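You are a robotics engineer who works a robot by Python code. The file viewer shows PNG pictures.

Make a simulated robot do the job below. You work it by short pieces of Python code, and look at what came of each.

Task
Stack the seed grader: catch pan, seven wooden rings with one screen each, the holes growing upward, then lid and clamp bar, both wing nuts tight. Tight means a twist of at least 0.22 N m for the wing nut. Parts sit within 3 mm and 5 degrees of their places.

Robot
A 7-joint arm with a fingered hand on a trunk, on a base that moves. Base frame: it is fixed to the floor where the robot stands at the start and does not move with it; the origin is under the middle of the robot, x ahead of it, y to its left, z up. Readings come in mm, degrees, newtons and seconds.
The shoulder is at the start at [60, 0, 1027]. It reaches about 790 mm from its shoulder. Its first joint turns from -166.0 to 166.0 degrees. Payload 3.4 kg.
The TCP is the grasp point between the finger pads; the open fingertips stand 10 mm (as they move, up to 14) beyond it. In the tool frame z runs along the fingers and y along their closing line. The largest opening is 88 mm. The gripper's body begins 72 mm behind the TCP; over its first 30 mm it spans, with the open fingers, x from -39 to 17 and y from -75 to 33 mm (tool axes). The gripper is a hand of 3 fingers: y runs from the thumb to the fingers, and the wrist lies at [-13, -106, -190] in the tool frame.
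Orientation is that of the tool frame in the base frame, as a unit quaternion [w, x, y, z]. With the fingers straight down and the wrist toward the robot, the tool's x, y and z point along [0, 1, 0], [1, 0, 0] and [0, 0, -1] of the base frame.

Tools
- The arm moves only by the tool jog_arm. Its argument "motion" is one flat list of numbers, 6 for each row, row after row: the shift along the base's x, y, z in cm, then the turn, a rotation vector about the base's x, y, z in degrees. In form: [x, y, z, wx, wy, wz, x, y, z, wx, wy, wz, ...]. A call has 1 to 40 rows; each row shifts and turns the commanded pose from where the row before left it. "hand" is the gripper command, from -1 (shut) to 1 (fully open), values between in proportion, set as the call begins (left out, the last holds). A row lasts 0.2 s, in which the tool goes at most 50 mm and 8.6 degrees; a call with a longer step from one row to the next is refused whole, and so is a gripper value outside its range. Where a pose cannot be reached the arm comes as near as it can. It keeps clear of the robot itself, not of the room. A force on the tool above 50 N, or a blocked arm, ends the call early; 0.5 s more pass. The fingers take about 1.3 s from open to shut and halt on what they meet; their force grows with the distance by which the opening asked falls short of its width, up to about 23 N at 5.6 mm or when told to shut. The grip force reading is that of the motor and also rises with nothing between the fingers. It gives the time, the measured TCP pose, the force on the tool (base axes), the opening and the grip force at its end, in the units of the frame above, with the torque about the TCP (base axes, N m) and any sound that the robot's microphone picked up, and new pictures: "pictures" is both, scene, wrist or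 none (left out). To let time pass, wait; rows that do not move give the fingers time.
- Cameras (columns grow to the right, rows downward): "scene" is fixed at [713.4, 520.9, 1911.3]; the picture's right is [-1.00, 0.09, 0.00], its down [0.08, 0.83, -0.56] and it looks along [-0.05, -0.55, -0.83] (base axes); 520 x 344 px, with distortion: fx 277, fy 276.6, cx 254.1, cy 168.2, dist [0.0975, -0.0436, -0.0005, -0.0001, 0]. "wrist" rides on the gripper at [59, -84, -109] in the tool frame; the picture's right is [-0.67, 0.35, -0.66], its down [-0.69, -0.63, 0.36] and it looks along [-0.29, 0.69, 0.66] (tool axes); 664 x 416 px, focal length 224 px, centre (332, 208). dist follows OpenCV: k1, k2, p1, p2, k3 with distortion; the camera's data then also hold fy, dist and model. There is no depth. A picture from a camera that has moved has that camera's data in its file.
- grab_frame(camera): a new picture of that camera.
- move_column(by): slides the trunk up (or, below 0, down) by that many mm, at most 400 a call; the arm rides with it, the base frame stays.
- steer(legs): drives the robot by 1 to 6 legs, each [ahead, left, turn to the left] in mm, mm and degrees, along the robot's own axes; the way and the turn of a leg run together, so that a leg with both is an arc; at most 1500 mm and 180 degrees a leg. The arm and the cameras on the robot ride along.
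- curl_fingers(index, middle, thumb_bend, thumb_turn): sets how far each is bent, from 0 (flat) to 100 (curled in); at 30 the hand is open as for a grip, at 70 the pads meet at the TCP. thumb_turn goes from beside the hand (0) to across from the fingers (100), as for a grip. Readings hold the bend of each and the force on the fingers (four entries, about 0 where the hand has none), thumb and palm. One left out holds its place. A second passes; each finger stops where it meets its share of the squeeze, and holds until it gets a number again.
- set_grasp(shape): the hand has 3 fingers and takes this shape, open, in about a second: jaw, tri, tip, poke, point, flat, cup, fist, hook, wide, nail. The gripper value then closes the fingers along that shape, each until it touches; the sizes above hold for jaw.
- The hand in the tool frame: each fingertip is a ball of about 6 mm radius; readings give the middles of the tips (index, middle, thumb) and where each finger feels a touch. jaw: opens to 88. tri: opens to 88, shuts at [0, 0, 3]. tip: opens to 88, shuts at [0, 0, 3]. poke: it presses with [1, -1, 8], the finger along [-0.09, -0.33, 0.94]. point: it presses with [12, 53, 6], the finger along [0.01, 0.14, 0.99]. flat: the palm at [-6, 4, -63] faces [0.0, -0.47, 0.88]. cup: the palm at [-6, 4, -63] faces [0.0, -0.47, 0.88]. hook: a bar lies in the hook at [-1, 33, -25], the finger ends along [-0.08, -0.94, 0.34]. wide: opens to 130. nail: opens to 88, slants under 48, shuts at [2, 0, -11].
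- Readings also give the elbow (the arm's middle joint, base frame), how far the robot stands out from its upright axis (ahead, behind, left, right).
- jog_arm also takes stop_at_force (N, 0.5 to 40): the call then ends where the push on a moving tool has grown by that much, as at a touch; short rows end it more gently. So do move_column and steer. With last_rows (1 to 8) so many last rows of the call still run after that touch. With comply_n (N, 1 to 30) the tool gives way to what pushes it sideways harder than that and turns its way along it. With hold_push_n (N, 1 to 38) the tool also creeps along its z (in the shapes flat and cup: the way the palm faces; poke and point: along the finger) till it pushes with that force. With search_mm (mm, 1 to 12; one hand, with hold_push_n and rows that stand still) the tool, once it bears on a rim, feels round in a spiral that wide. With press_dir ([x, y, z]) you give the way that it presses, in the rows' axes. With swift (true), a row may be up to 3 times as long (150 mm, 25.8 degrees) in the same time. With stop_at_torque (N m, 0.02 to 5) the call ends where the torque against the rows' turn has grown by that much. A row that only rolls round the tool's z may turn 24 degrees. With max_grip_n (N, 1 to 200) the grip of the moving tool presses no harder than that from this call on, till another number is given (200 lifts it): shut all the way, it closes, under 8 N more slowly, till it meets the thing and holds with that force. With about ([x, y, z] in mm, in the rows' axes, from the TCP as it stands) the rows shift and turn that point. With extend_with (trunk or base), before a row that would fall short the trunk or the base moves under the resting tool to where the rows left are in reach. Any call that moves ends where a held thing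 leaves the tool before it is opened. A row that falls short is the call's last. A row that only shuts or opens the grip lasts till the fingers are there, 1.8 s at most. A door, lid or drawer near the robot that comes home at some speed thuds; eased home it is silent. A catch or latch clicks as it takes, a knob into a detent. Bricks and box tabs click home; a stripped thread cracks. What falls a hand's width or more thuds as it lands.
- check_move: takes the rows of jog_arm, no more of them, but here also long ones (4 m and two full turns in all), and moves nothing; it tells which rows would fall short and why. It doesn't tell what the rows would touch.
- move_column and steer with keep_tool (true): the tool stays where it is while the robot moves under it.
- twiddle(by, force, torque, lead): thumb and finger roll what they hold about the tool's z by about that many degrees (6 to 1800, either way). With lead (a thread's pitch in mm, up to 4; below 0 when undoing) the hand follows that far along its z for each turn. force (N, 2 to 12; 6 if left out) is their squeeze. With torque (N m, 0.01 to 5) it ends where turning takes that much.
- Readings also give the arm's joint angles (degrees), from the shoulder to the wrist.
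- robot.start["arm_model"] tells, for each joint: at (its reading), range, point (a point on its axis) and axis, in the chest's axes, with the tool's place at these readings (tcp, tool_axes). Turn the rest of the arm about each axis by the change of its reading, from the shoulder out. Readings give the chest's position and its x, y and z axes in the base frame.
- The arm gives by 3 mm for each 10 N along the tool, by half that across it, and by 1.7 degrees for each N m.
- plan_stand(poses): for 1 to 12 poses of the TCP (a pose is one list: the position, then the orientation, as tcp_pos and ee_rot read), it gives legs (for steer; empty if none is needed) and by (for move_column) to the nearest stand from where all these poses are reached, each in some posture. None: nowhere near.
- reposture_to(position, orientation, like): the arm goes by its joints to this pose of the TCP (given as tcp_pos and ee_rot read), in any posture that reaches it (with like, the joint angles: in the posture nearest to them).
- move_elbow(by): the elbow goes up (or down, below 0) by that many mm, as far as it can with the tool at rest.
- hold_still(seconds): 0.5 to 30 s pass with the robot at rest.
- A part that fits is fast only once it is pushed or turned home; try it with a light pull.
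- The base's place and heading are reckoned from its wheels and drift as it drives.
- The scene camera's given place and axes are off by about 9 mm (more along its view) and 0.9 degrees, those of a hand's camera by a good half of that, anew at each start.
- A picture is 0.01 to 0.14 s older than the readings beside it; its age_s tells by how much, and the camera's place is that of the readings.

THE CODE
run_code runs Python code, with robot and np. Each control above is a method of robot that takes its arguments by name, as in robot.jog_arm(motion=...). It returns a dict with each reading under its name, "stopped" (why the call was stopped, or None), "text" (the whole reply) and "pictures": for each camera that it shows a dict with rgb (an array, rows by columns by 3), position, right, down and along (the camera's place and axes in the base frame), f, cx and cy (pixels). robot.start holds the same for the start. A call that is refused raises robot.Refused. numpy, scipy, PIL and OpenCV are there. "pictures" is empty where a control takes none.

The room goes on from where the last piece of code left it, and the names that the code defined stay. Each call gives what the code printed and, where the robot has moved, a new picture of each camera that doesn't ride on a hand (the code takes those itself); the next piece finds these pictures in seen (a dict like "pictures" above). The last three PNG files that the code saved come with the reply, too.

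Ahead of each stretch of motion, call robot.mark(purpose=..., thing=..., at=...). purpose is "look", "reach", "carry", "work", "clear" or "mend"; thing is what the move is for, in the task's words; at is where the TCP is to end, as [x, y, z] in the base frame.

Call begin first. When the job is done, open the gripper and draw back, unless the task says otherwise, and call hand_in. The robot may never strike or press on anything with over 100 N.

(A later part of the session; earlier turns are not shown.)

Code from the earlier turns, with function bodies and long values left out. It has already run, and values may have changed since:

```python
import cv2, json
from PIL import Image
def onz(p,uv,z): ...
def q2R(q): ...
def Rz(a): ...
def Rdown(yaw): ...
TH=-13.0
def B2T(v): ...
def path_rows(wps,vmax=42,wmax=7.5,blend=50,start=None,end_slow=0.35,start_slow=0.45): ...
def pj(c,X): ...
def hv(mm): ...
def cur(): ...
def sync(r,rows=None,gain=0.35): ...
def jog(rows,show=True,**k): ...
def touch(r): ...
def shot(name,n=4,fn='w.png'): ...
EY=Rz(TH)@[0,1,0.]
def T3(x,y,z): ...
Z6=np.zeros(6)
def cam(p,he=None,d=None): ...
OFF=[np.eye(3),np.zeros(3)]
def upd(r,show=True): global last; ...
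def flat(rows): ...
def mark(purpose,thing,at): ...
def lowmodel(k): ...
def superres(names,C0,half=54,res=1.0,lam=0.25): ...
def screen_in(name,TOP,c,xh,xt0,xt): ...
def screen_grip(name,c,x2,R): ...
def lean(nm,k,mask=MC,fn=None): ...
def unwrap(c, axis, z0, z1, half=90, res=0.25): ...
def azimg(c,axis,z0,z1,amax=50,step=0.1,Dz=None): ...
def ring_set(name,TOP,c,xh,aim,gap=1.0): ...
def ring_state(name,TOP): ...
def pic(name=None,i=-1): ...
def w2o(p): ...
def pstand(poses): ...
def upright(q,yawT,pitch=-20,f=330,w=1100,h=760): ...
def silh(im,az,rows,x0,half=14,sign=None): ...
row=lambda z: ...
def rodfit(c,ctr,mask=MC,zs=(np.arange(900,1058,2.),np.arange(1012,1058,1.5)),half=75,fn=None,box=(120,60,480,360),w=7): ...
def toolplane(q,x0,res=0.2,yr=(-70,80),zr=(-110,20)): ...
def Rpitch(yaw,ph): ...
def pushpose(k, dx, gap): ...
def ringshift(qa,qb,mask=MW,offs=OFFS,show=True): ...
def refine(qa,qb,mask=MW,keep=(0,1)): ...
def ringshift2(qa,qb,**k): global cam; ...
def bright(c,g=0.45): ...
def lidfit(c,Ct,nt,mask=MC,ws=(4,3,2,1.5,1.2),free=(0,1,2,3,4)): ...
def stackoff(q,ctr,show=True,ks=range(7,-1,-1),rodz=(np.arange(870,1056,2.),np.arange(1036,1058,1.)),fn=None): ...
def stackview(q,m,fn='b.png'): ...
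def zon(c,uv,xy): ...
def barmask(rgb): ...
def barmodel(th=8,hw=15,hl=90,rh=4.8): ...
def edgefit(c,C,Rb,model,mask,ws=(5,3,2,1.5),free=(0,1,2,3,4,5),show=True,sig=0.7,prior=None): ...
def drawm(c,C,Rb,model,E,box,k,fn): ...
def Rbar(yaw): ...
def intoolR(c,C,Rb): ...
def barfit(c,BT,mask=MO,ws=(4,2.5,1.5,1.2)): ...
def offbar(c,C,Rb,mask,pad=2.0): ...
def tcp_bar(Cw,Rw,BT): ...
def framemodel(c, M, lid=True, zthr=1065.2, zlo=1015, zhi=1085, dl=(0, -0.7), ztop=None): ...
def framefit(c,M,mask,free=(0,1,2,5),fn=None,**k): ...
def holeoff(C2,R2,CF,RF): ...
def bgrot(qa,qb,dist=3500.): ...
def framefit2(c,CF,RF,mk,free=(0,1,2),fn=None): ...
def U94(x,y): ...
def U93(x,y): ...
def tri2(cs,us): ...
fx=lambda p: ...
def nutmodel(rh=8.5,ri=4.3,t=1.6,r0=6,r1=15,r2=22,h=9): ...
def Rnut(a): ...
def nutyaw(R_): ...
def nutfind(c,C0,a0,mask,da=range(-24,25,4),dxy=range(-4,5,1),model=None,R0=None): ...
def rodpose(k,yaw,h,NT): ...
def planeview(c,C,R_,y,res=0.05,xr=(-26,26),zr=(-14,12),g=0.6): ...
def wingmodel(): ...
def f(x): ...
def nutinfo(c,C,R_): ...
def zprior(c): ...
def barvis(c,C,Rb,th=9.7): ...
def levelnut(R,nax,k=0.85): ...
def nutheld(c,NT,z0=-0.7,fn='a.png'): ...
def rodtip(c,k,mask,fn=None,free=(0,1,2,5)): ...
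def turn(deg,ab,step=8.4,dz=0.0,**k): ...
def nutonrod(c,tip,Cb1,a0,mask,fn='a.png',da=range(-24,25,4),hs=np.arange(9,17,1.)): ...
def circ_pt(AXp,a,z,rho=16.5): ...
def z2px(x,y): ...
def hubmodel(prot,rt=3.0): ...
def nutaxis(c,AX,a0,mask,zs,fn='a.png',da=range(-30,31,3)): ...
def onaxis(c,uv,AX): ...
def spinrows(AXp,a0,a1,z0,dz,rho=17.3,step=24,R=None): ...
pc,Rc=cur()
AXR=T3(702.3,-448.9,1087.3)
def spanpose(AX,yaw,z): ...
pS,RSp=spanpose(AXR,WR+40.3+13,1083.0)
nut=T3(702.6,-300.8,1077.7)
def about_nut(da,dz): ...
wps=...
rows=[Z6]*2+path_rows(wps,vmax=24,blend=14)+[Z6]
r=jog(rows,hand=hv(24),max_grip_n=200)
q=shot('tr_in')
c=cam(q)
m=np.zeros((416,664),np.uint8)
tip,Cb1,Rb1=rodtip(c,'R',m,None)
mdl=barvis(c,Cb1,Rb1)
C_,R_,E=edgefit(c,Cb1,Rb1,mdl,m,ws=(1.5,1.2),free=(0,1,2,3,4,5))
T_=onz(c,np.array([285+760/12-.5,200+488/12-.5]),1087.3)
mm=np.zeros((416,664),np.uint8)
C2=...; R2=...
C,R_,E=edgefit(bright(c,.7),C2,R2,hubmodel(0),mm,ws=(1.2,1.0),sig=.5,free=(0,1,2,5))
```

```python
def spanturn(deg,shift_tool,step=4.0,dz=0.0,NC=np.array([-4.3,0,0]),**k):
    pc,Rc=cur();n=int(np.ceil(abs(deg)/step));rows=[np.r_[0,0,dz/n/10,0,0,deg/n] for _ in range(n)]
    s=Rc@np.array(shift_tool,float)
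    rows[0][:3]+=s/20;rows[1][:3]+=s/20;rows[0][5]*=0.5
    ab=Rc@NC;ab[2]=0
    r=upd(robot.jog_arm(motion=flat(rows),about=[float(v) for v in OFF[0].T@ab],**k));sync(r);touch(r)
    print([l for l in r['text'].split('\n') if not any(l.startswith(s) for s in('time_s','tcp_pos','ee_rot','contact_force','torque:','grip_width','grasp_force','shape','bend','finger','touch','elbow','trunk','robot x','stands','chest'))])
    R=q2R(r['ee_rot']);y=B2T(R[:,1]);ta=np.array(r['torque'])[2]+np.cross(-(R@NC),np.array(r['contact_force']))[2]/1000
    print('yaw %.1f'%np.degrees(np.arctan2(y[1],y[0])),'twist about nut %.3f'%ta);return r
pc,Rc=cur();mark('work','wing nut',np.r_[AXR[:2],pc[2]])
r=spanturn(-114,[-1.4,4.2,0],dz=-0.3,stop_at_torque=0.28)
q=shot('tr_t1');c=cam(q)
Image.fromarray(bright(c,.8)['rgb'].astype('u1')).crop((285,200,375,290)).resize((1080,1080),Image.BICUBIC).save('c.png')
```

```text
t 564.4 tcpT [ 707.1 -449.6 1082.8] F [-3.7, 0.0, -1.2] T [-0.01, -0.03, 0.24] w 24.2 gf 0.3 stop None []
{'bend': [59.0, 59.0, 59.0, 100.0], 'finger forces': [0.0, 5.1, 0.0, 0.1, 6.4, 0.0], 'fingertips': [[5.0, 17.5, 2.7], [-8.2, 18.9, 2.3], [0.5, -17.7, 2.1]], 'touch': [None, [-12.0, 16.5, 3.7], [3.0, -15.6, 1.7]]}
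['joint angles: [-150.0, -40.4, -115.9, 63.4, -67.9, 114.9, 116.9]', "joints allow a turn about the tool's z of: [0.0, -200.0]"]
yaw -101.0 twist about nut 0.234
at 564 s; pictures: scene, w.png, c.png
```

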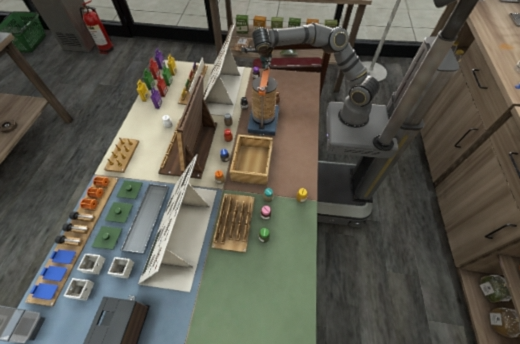

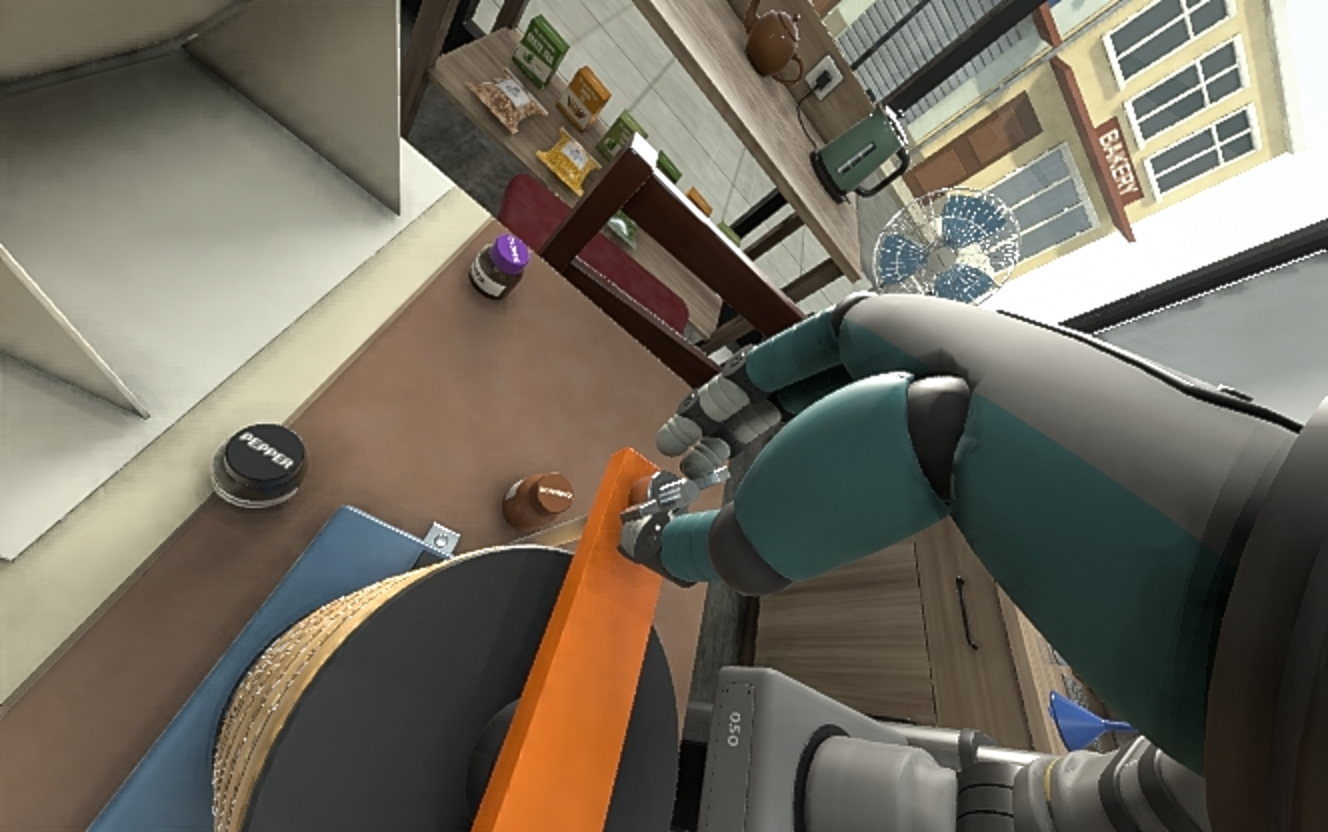

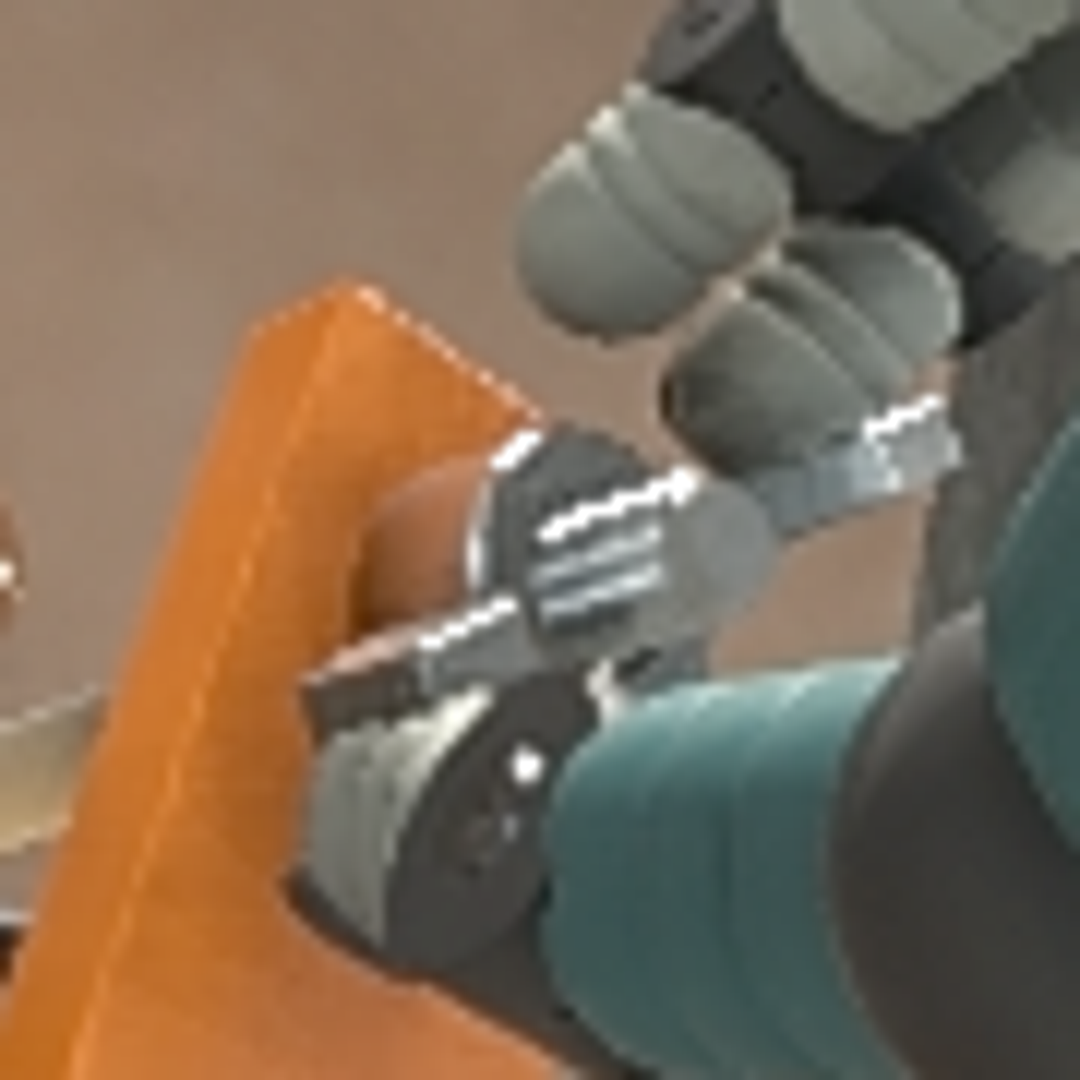

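```python
T_=onz(c,np.array([285+720/12-.5,200+538/12-.5]),1087.3);print(B2T(T_),c['R'].T@(T_-c['tcp']))
mm=np.zeros((416,664),np.uint8);cv2.fillPoly(mm,[np.array([[308,240],[330,230],[340,238],[366,230],[366,244],[345,254],[324,258],[308,262]])],1)
C2,R2=nutaxis(c,T_,-135,mm,np.arange(1074,1081.),fn='a.png',da=range(-12,13,3));print(c['R'].T@(C2-c['tcp']))
C,R_,E=edgefit(bright(c,.7),C2,R2,hubmodel(0),mm,ws=(1.2,1.0),sig=.5,free=(0,1,2,5));print(nutyaw(R_))
# left wings from the earlier picture
ci=cam(pic('tr_in'));ml=np.zeros((416,664),np.uint8);ml[4:68,152:215]=1
C3,R3=nutaxis(ci,T3(703.4,-301.5,1087.3),45,ml,np.arange(1075,1080.),fn='b.png',da=range(-12,13,3))
```

```text
[ 702.09 -449.52 1087.3 ] [-4.73  0.93 -4.58]
hub top on axis [ 701.87 -449.27 1078.1 ] wings -133.9
[-4.95  0.79  4.62]
C [ 700.89 -450.14 1076.87] tool [-5.74  1.84  5.85] rot in tool  med 0.22 n 77 inl 0.79
-133.7630831511135
hub top on axis [ 704.45 -302.54 1079.25] wings 33.3
at 564 s; pictures: a.png, b.png
```

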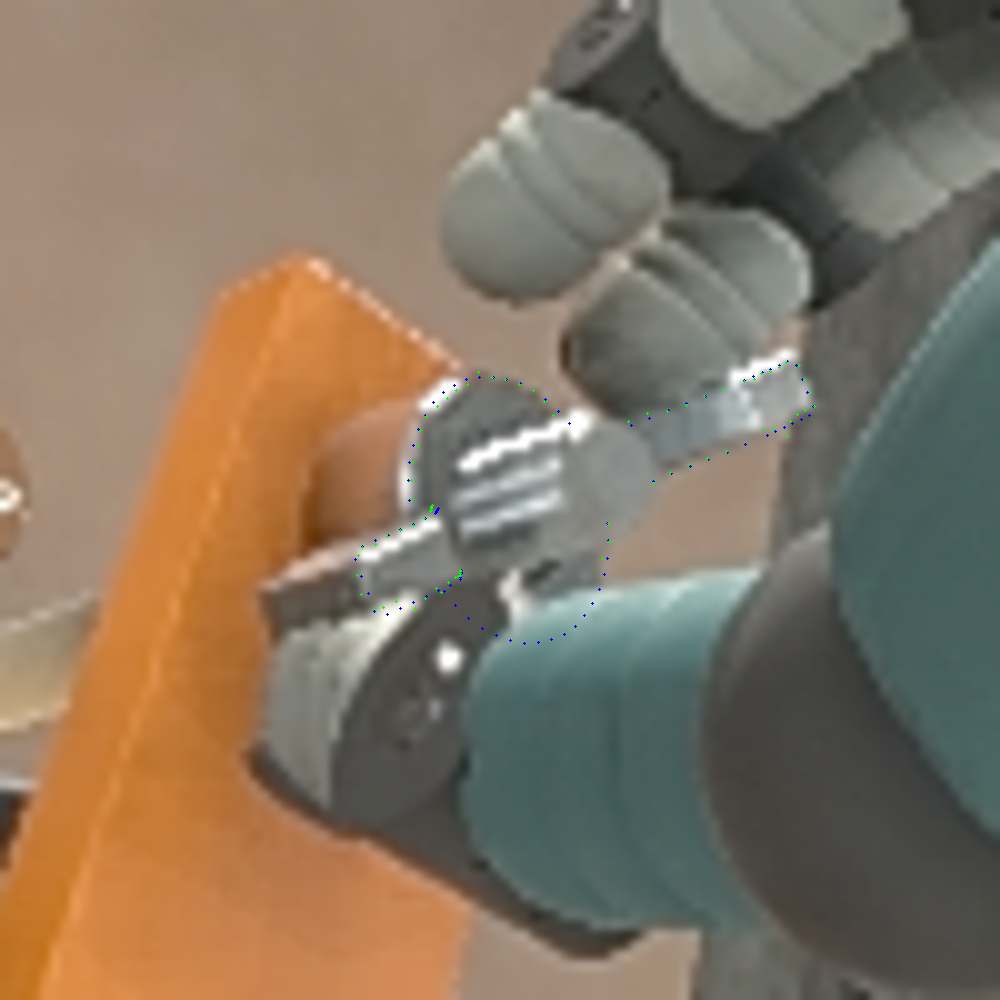

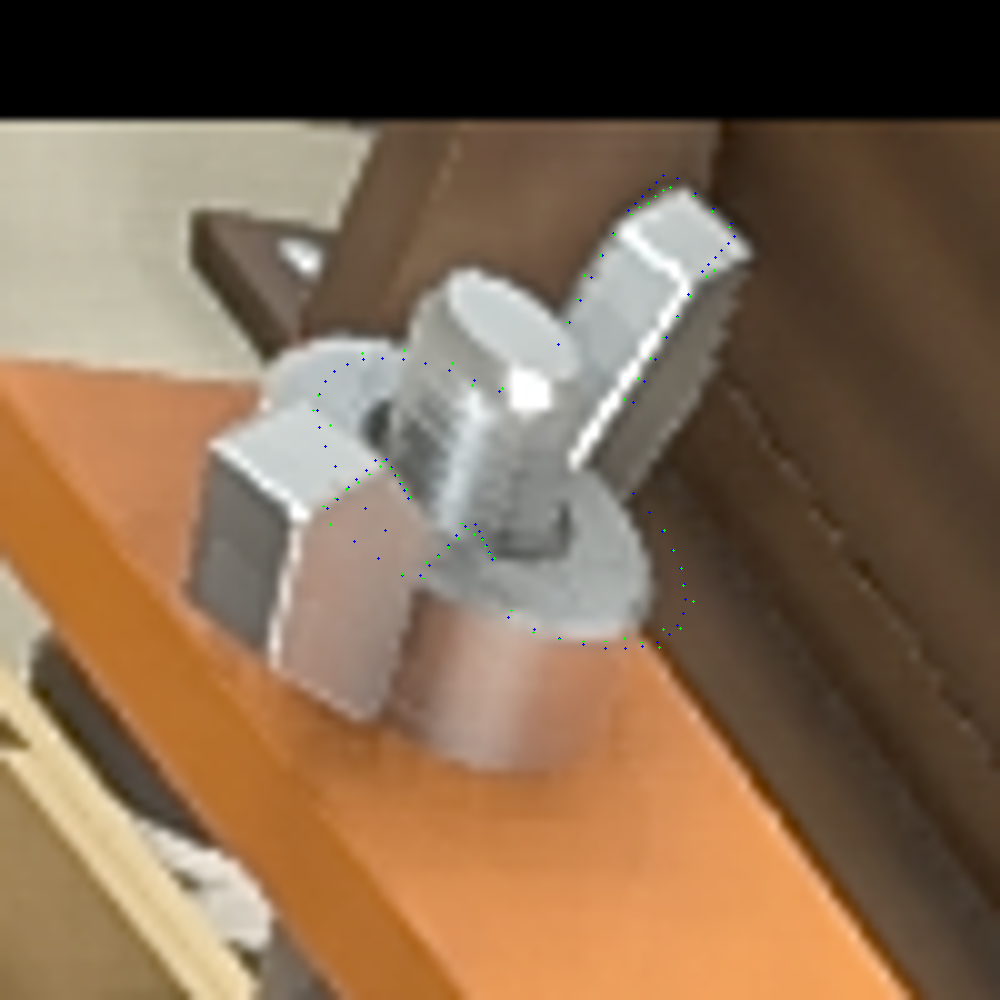

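```python
WR=46.2
C3,R3=nutfind(bright(ci,.7),T3(703.4,-300.5,1077.7),45,ml,da=range(-12,13,3),model=hubmodel(0))
C3,R3,E=edgefit(bright(ci,.7),C3,R3,hubmodel(0),ml,ws=(1.5,1.2,1.0),sig=.5,free=(0,1,2,5));print(nutyaw(R3))
u=pj(ci,C3).astype(int);drawm(bright(ci,.7),C3,R3,hubmodel(0),E,(u[0]-50,u[1]-50,u[0]+50,u[1]+50),10,'b.png')
WL=nutyaw(R3)
NC=np.array([-4.3,0,0]);AXL=T3(702.8,-300.8,1087.3)
pc,Rc=cur();nut=pc+Rc@np.array([-4.9,0.8,4.6]);print(B2T(nut))
for yl in (WL+36+11,):
    pS,RSp=spanpose(AXL,yl,1083.0)
    wps=[about_nut(8,5),about_nut(16,22),(T3(703,-420,1114),Rdown(TH-45)),(T3(704,-340,1116),Rdown(TH+50)),(pS+[0,0,27],Rdown(TH+yl-3)),(pS,RSp)]
    rows=path_rows(wps,vmax=24,blend=14,wmax=8.3);print(yl,len(rows))
    print(robot.check_move(motion=flat(rows+[np.r_[0,0,0,0,0,-20]]*7))['text'])
print(np.cumsum(np.array(rows),0).round(1))
```

```text
C [ 706.31 -300.74 1077.42] tool [140.31  36.12   4.41] rot in tool  med 0.38 n 77 inl 0.69
32.83542267612846
[ 702.17 -449.4  1078.22]
79.83542267612846 25
every row is in reach
fingertips at the last pose, as now bent (base frame): [[530.0, -516.0, 1080.0], [517.0, -520.0, 1080.0], [515.0, -482.0, 1080.0]]
[[  0.    0.    0.2   0.    0.    3.6]
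 [  0.    0.1   1.    0.   -0.   10.5]
 [  0.    0.3   2.2  -0.   -0.   18.5]
 [  0.1   0.9   2.4  -0.1  -0.1  26.5]
 [  0.1   1.5   2.6  -0.2  -0.2  34.5]
 [  0.2   2.    2.8  -0.2  -0.3  42.5]
 [  0.2   2.6   3.   -0.3  -0.3  50.5]
 [  0.3   3.2   3.1  -0.3  -0.4  58.5]
 [  0.5   3.8   3.1  -0.3  -0.4  66.6]
 [  0.6   4.5   3.2  -0.3  -0.4  74.6]
 [  0.8   5.2   3.2  -0.3  -0.4  82.6]
 [  1.    5.8   3.2  -0.3  -0.4  90.6]
 [  1.1   6.5   3.2  -0.3  -0.4  98.6]
 [  1.3   7.1   3.2  -0.3  -0.4 106.6]
 [  1.4   7.8   3.2  -0.3  -0.4 114.6]
 [  1.6   8.4   3.3  -0.3  -0.4 122.6]
 [  1.8   9.1   3.3  -0.3  -0.4 130.7]
 [  1.9   9.7   3.3  -0.3  -0.4 138.7]
 [  2.1  10.4   3.3  -0.3  -0.4 146.7]
 [  2.2  11.3   3.2  -0.3  -0.4 154.7]
 [  2.3  12.5   3.1  -0.3  -0.4 162.7]
 [  2.4  13.7   2.9  -0.3  -0.4 170.7]
 [  2.5  14.7   2.3  -0.3  -0.4 178.1]
 [  2.5  14.8   0.8  -0.3  -0.4 179.9]
 [  2.5  14.8   0.   -0.3  -0.4 180.8]]
at 564 s; pictures: scene, b.png
```

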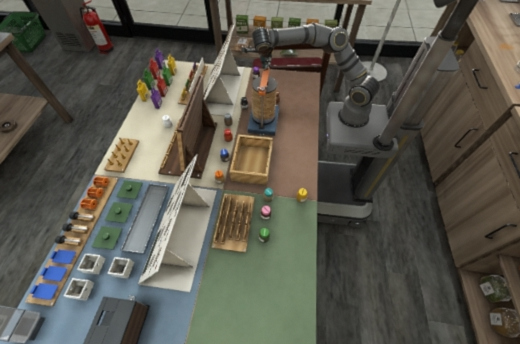

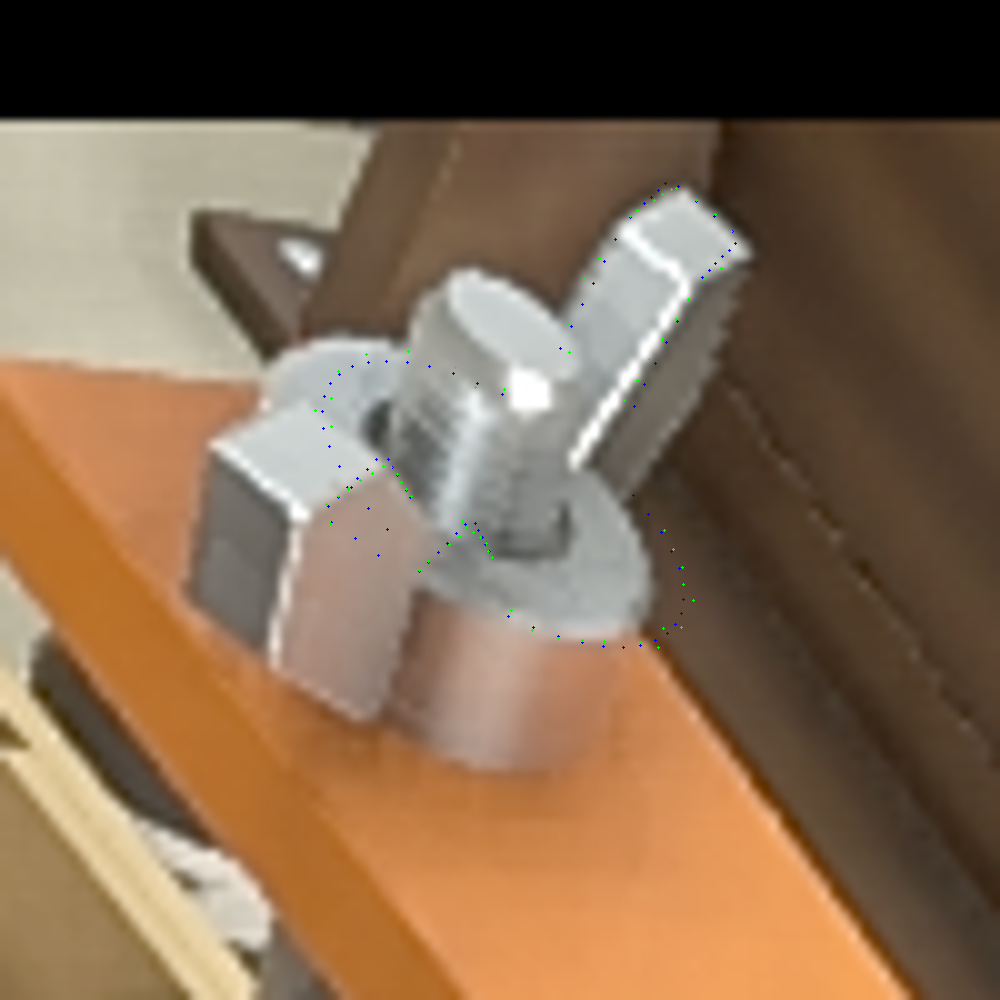

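```python
o=u-50
A=B2T(onz(ci,o+np.array([29.6,46.0])-.5,1086.9));B_=B2T(onz(ci,o+np.array([68.4,23.6])-.5,1086.9));Tt=B2T(onz(ci,o+np.array([51.2,32.5])-.5,1087.3))
print(A,B_,(A+B_)/2,np.linalg.norm(B_-A),Tt)
WL=np.degrees(np.arctan2(*(B_-A)[1::-1]));print(WL)
for yl in (WL+36+11,WL+36+15):
    pS,RSp=spanpose(AXL,yl,1083.0)
    wps=[about_nut(8,5),about_nut(16,22),(T3(703,-420,1114),Rdown(TH-45)),(T3(704,-340,1116),Rdown(TH+60)),(pS+[0,0,29],Rdown(TH+yl-3)),(pS,RSp)]
    rows=path_rows(wps,vmax=24,blend=14,wmax=8.3);print(yl,len(rows))
    print(robot.check_move(motion=flat(rows+[np.r_[0,0,0,0,0,-20]]*7))['text'])
```

```text
[ 687.18 -308.47 1086.9 ] [ 721.43 -291.29 1086.9 ] [ 704.3  -299.88 1086.9 ] 38.31599315418921 [ 704.69 -299.51 1087.3 ]
26.634406975301747
73.63440697530174 24
every row is in reach
fingertips at the last pose, as now bent (base frame): [[529.0, -517.0, 1080.0], [515.0, -520.0, 1080.0], [517.0, -482.0, 1081.0]]
77.63440697530174 25
every row is in reach
fingertips at the last pose, as now bent (base frame): [[529.0, -517.0, 1080.0], [516.0, -520.0, 1080.0], [515.0, -482.0, 1081.0]]
at 564 s; pictures: scene
```

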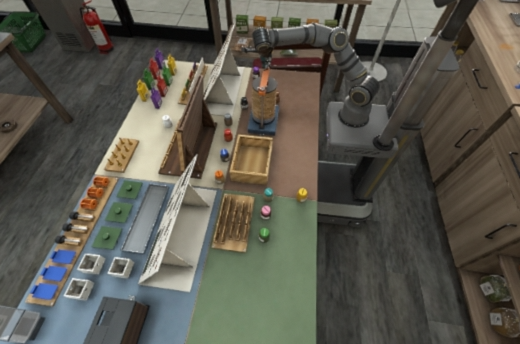

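```python
pS,RSp=spanpose(AXL,79,1083.0)
wps=[about_nut(8,5),about_nut(16,22),(T3(703,-420,1114),Rdown(TH-45)),(T3(704,-340,1116),Rdown(TH+55)),(pS+[0,0,29],Rdown(TH+77)),(pS,RSp)]
rows=path_rows(wps,vmax=22,blend=14,wmax=8.3)+[Z6]
t=robot.check_move(motion=flat(rows))['text'];print(t)
if 'every row' in t:
    mark('reach','wing nut',pS)
    r=jog(rows);touch(r);print(r['joint angles'],[l for l in r['text'].split('\n') if 'allow' in l or 'short' in l])
    q=shot('tl_in');c=cam(q)
    Image.fromarray(bright(c,.8)['rgb'].astype('u1')).crop((285,200,375,290)).resize((1080,1080),Image.BICUBIC).save('c.png')
```

```text
every row is in reach
fingertips at the last pose, as now bent (base frame): [[523.0, -482.0, 1080.0], [536.0, -488.0, 1080.0], [512.0, -518.0, 1081.0]]
t 569.8 tcpT [ 698.6 -301.  1082.4] F [-0.5, -0.9, -0.4] T [-0.02, -0.03, -0.01] w 22.7 gf 0.1 stop None []
{'bend': [59.0, 59.0, 60.0, 100.0], 'finger forces': [0.0, 0.1, 0.1, 0.1, 0.1, 0.1], 'fingertips': [[5.0, 17.5, 2.7], [-9.7, 18.1, 1.8], [1.3, -19.0, 3.9]]}
[-133.0, -68.2, -69.7, 74.3, -48.8, 85.4, -38.4] ["joints allow a turn about the tool's z of: [150.0, -40.0]"]
at 570 s; pictures: scene, w.png, c.png
```

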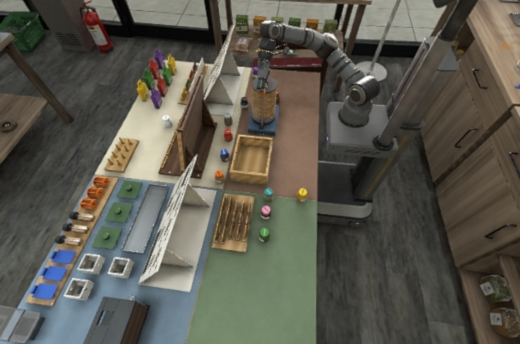

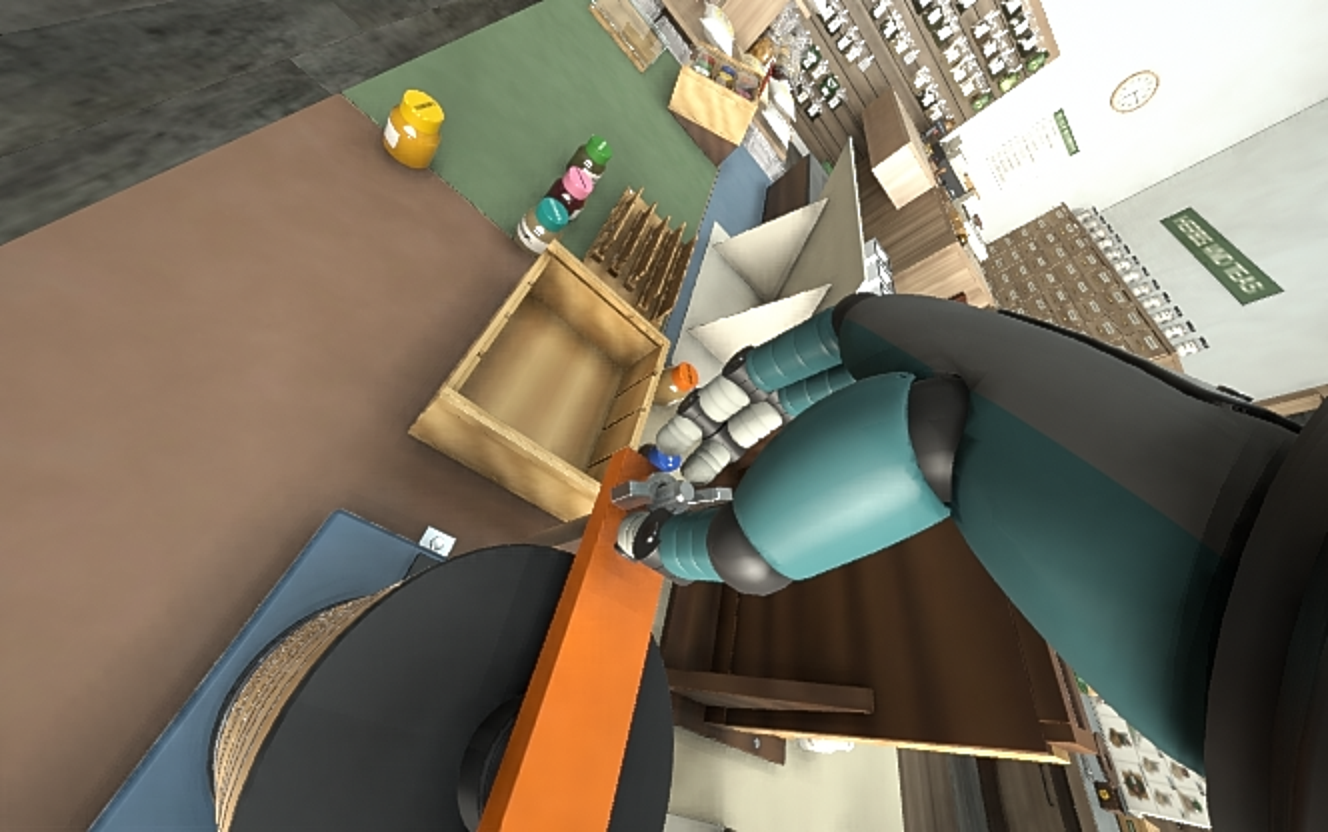

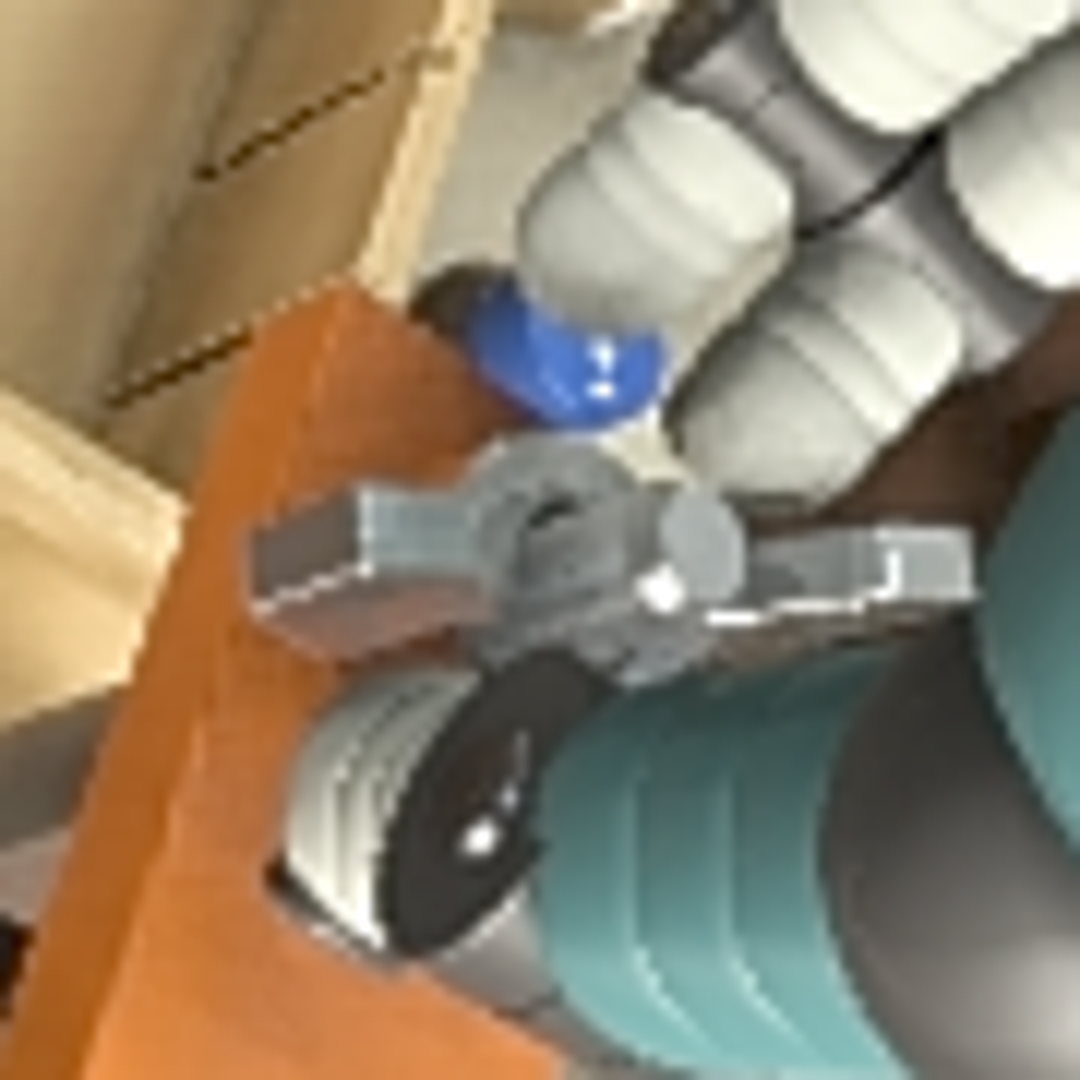

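```python
T_=onz(c,np.array([285+700/12-.5,200+545/12-.5]),1087.3);print(B2T(T_),c['R'].T@(T_-c['tcp']))
mm=np.zeros((416,664),np.uint8);cv2.fillPoly(mm,[np.array([[303,236],[338,232],[346,242],[366,242],[366,253],[340,259],[303,254]])],1)
C2,R2=nutaxis(c,T_,27,mm,np.arange(1074,1081.),fn='a.png',da=range(-12,13,3));nt=c['R'].T@(C2-c['tcp']);print(nt)
t=robot.check_move(motion=flat([np.r_[0,0,0,0,0,-4]]*35))['text'];print(t)
pc,Rc=cur();mark('work','wing nut',np.r_[AXL[:2],pc[2]])
r=spanturn(-140,[np.clip(nt[0]+4.5,-1,1),np.clip(nt[1]-0.8,-1,1),0],dz=-0.3,stop_at_torque=0.31)
q=shot('tl_t2');c=cam(q)
Image.fromarray(bright(c,.8)['rgb'].astype('u1')).crop((285,200,375,290)).resize((1080,1080),Image.BICUBIC).save('c.png')
```

```text
[ 701.92 -301.24 1087.3 ] [-3.8  -0.34 -4.54]
hub top on axis [ 701.98 -301.31 1077.8 ] wings 26.5
[-3.85 -0.39  4.96]
every row is in reach
fingertips at the last pose, as now bent (base frame): [[530.0, -516.0, 1080.0], [515.0, -521.0, 1080.0], [516.0, -482.0, 1080.0]]
t 574.6 tcpT [ 700.8 -295.1 1083.6] F [0.1, 3.9, 0.1] T [0.02, -0.02, 0.27] w 24.1 gf 2.2 stop stopped in row 20: the torque grew by the amount asked; the commanded pose is now the measured one []
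{'bend': [61.0, 56.0, 59.0, 100.0], 'finger forces': [0.1, 8.2, 0.1, 0.1, 4.8, 0.1], 'fingertips': [[5.0, 15.5, 3.4], [-8.5, 19.7, 4.0], [-5.4, -18.5, 2.0]], 'touch': [None, [-11.3, 19.2, 4.6], [-1.2, -18.2, 1.2]]}
['joint angles: [-115.2, -37.2, -76.9, 98.9, -58.8, 60.4, 40.1]', "joints allow a turn about the tool's z of: [80.0, -110.0]", 'stopped in row 20: the torque grew by the amount asked; the commanded pose is now the measured one']
yaw 7.7 twist about nut 0.271
at 575 s; pictures: scene, a.png, w.png, c.png
```

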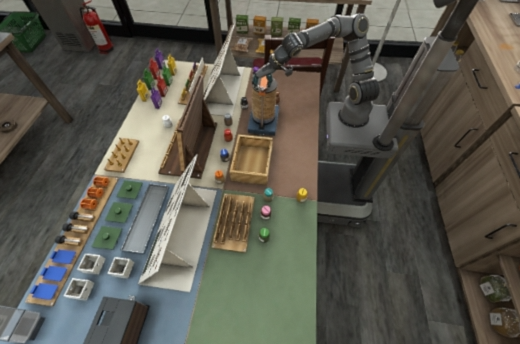

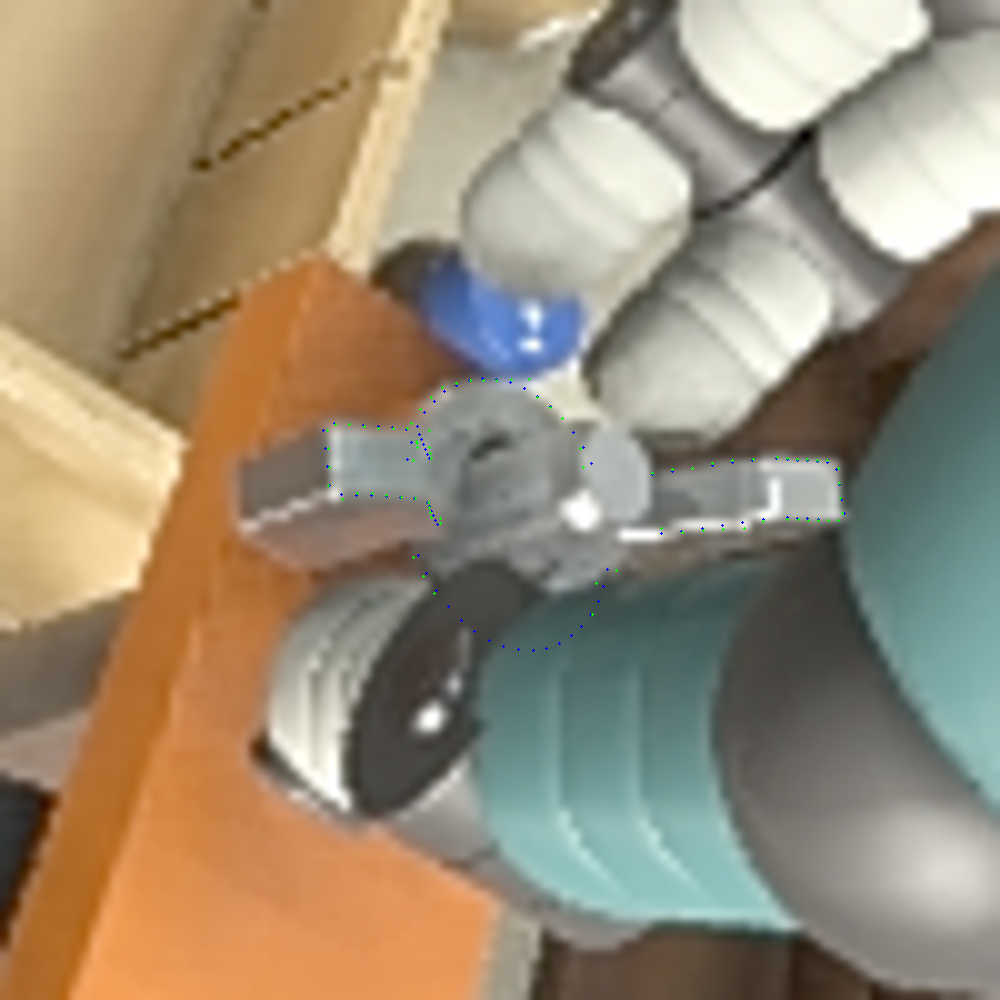

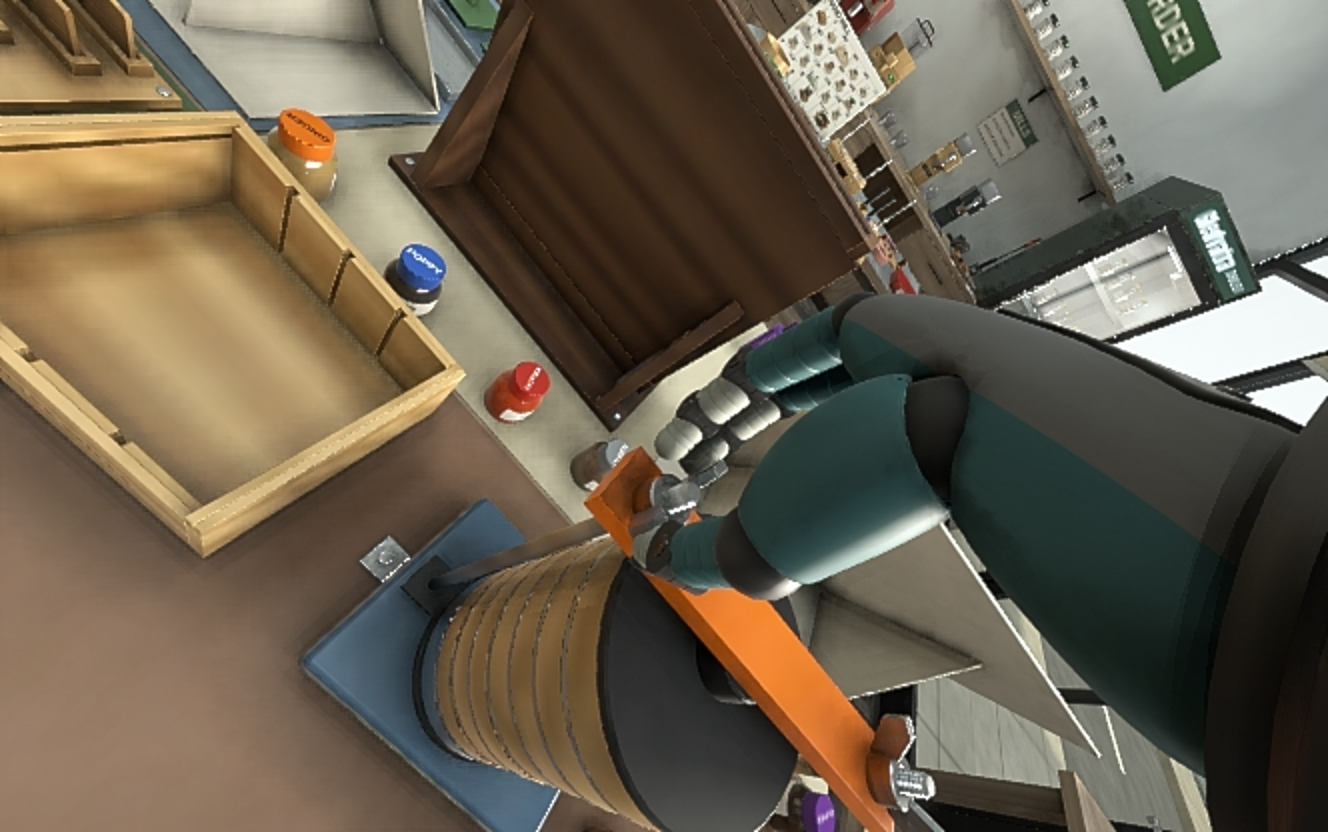

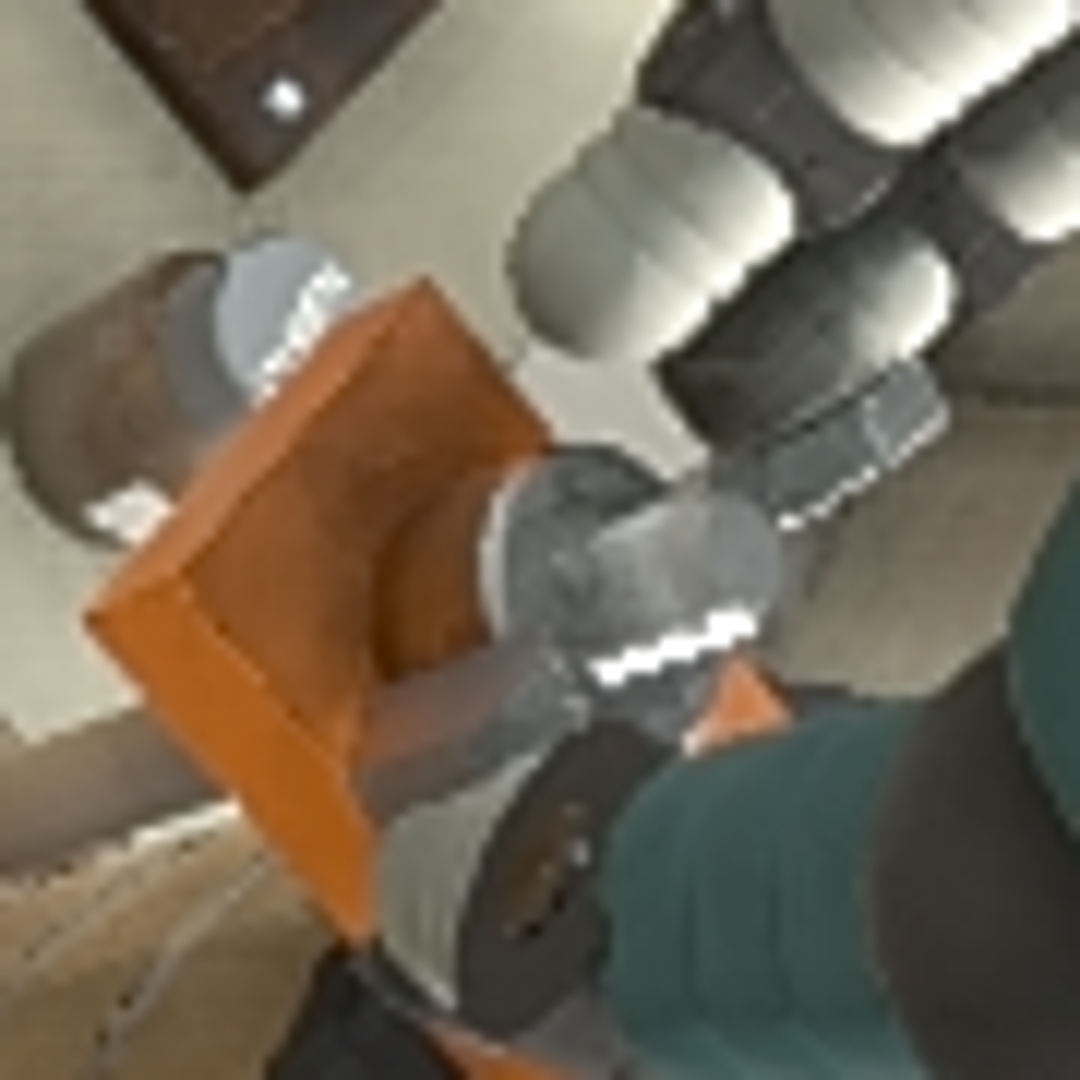

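```python
g=robot.grab_frame(camera='wrist');print(g.keys());print(g['text'][:600])
mm=np.zeros((416,664),np.uint8);cv2.fillPoly(mm,[np.array([[312,236],[340,236],[364,228],[366,240],[345,258],[330,264],[312,270]])],1)
T_=onz(c,np.array([285+735/12-.5,200+555/12-.5]),1087.3);print(B2T(T_),c['R'].T@(T_-c['tcp']))
C2,R2=nutaxis(c,T_,-15,mm,np.arange(1074,1081.),fn='a.png',da=range(-12,13,3));nt=c['R'].T@(C2-c['tcp']);print(nt)
```

```text
dict_keys(['stopped', 'text', 'taken', 'pictures'])
taken
[ 702.94 -301.3  1087.3 ] [-6.47  1.48 -3.85]
hub top on axis [ 702.93 -301.3  1077.66] wings -15.2
[-6.51  1.43  5.79]
at 575 s; pictures: a.png
```

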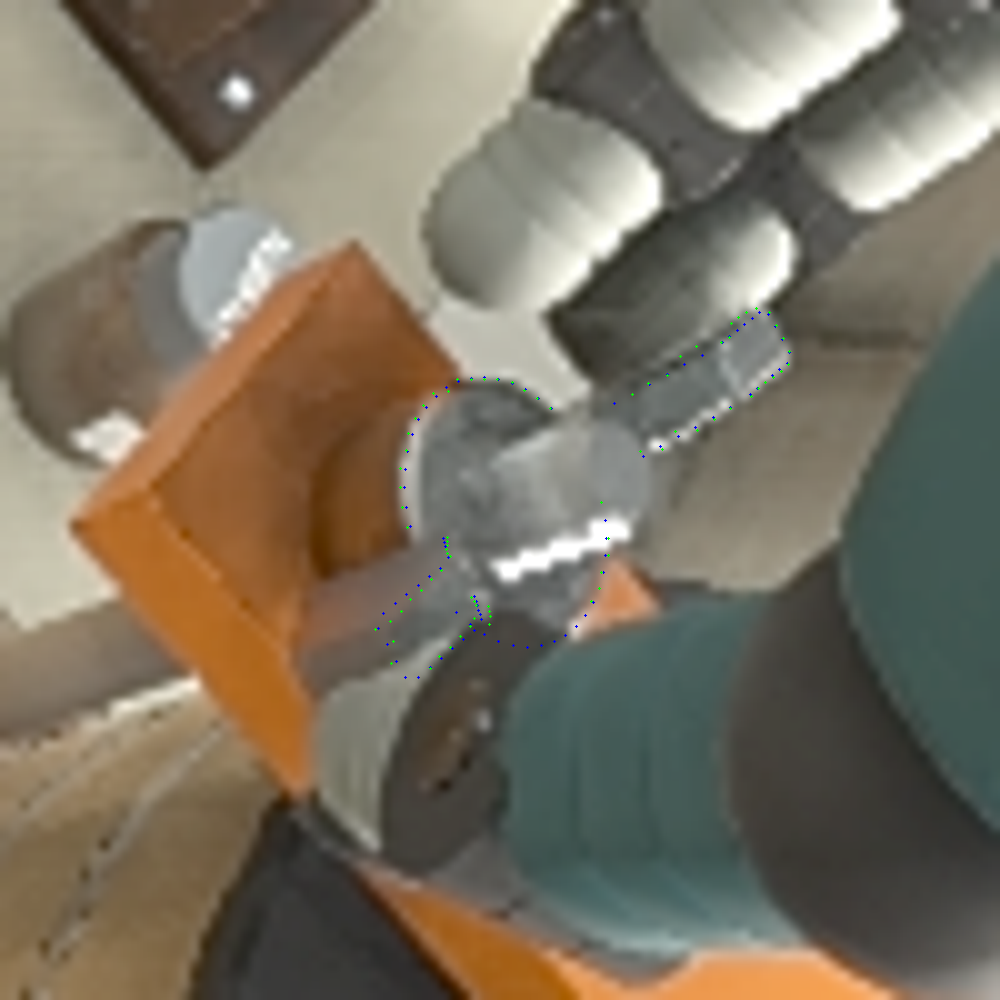

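```python
TZ=[]
for i in range(3):
    r=upd(robot.hold_still(seconds=0.5));TZ.append(r['torque'][2]);print(r['finger forces'],r['fingertips'])
print(np.mean(TZ))
```

```text
t 575.1 tcpT [ 700.8 -295.2 1083.8] F [1.4, 3.0, -0.5] T [0.07, -0.04, 0.29] w 24.5 gf 1.1 stop None []
[0.0, 8.6, 0.0, 0.0, 4.3, 0.0] [[5.0, 17.6, 2.6], [-8.5, 19.7, 4.0], [-5.4, -18.5, 2.0]]
t 575.6 tcpT [ 700.8 -295.2 1083.8] F [1.1, 4.1, 0.3] T [0.05, -0.01, 0.28] w 23.7 gf 1.6 stop None []
[0.0, 8.7, 0.1, 0.0, 5.0, 0.1] [[4.8, 15.3, 3.7], [-8.5, 19.7, 4.0], [-5.4, -18.5, 2.0]]
t 576.1 tcpT [ 700.8 -295.3 1083.8] F [1.6, 4.2, -0.5] T [0.03, -0.04, 0.24] w 24.1 gf 0.3 stop None []
[0.1, 8.3, 0.0, 0.0, 4.3, 0.0] [[4.7, 16.9, 3.5], [-8.5, 19.7, 4.0], [-5.4, -18.5, 2.0]]
0.27
at 576 s; pictures: scene
```

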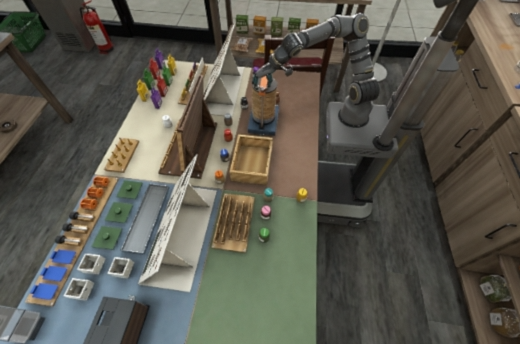

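```python
pc,Rc=cur();nut=pc+Rc@np.array([-6.0,1.2,5.5]);print(B2T(nut))
AXR=T3(702.3,-449.3,1087.3)
yl=93
pS,RSp=spanpose(AXR,yl,1083.0)
wps=[about_nut(12,2),about_nut(24,22),(T3(702,-335,1114),Rdown(TH+48)),(T3(699,-420,1116),Rdown(TH+82)),(pS+[0,0,29],Rdown(TH+yl-1)),(pS,RSp)]
rows=path_rows(wps,vmax=22,blend=14,wmax=8.0)+[Z6]
print(np.cumsum(np.array(rows),0).round(1))
t=robot.check_move(motion=flat(rows+[np.r_[0,0,0,0,0,-10]]*9))['text'];print(t)
if 'every row' in t:
    mark('reach','wing nut',pS)
    r=jog(rows);touch(r);print(r['joint angles'],[l for l in r['text'].split('\n') if 'allow' in l or 'short' in l])
    q=shot('tr_in2');c=cam(q)
    Image.fromarray(bright(c,.8)['rgb'].astype('u1')).crop((285,200,375,290)).resize((1080,1080),Image.BICUBIC).save('c.png')
```

```text
[ 702.77 -300.82 1078.09]
[[ -0.   -0.    0.1   0.   -0.    3.5]
 [ -0.1  -0.    0.2   0.   -0.   10.1]
 [ -0.2  -0.1   1.2   0.    0.   17.9]
 [ -0.3  -0.6   2.2  -0.    0.   25.6]
 [ -0.5  -2.3   2.7  -0.2   0.1  33.3]
 [ -0.9  -4.1   3.   -0.3   0.2  41.1]
 [ -1.3  -6.    3.1  -0.3   0.2  48.8]
 [ -1.8  -7.9   3.1  -0.3   0.2  56.6]
 [ -2.3  -9.7   3.2  -0.3   0.2  64.3]
 [ -2.8 -11.6   3.2  -0.3   0.2  72.1]
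 [ -3.4 -13.6   3.   -0.3   0.2  79.4]
 [ -3.7 -14.9   2.1  -0.3   0.2  84.5]
 [ -3.7 -15.    0.7  -0.3   0.2  85. ]
 [ -3.7 -15.   -0.1  -0.3   0.2  85.3]
 [ -3.7 -15.   -0.1  -0.3   0.2  85.3]]
every row is in reach
fingertips at the last pose, as now bent (base frame): [[504.0, -646.0, 1080.0], [504.0, -659.0, 1079.0], [467.0, -649.0, 1081.0]]
t 579.5 tcpT [ 698.6 -450.2 1084.6] F [-1.1, 0.7, 0.0] T [-0.01, 0.01, 0.04] w 23.5 gf 0.0 stop None []
{'bend': [59.0, 59.0, 59.0, 100.0], 'finger forces': [0.0, 0.9, 0.0, 0.0, 0.1, 0.1], 'fingertips': [[5.0, 18.1, 4.4], [-9.9, 18.7, 3.2], [0.5, -18.4, 2.5]], 'touch': [None, [-12.8, 14.0, 2.9], None]}
[-129.0, -65.3, -79.3, 50.9, -37.6, 106.4, -73.0] ["joints allow a turn about the tool's z of: [200.0, -10.0]"]
at 580 s; pictures: scene, w.png, c.png
```

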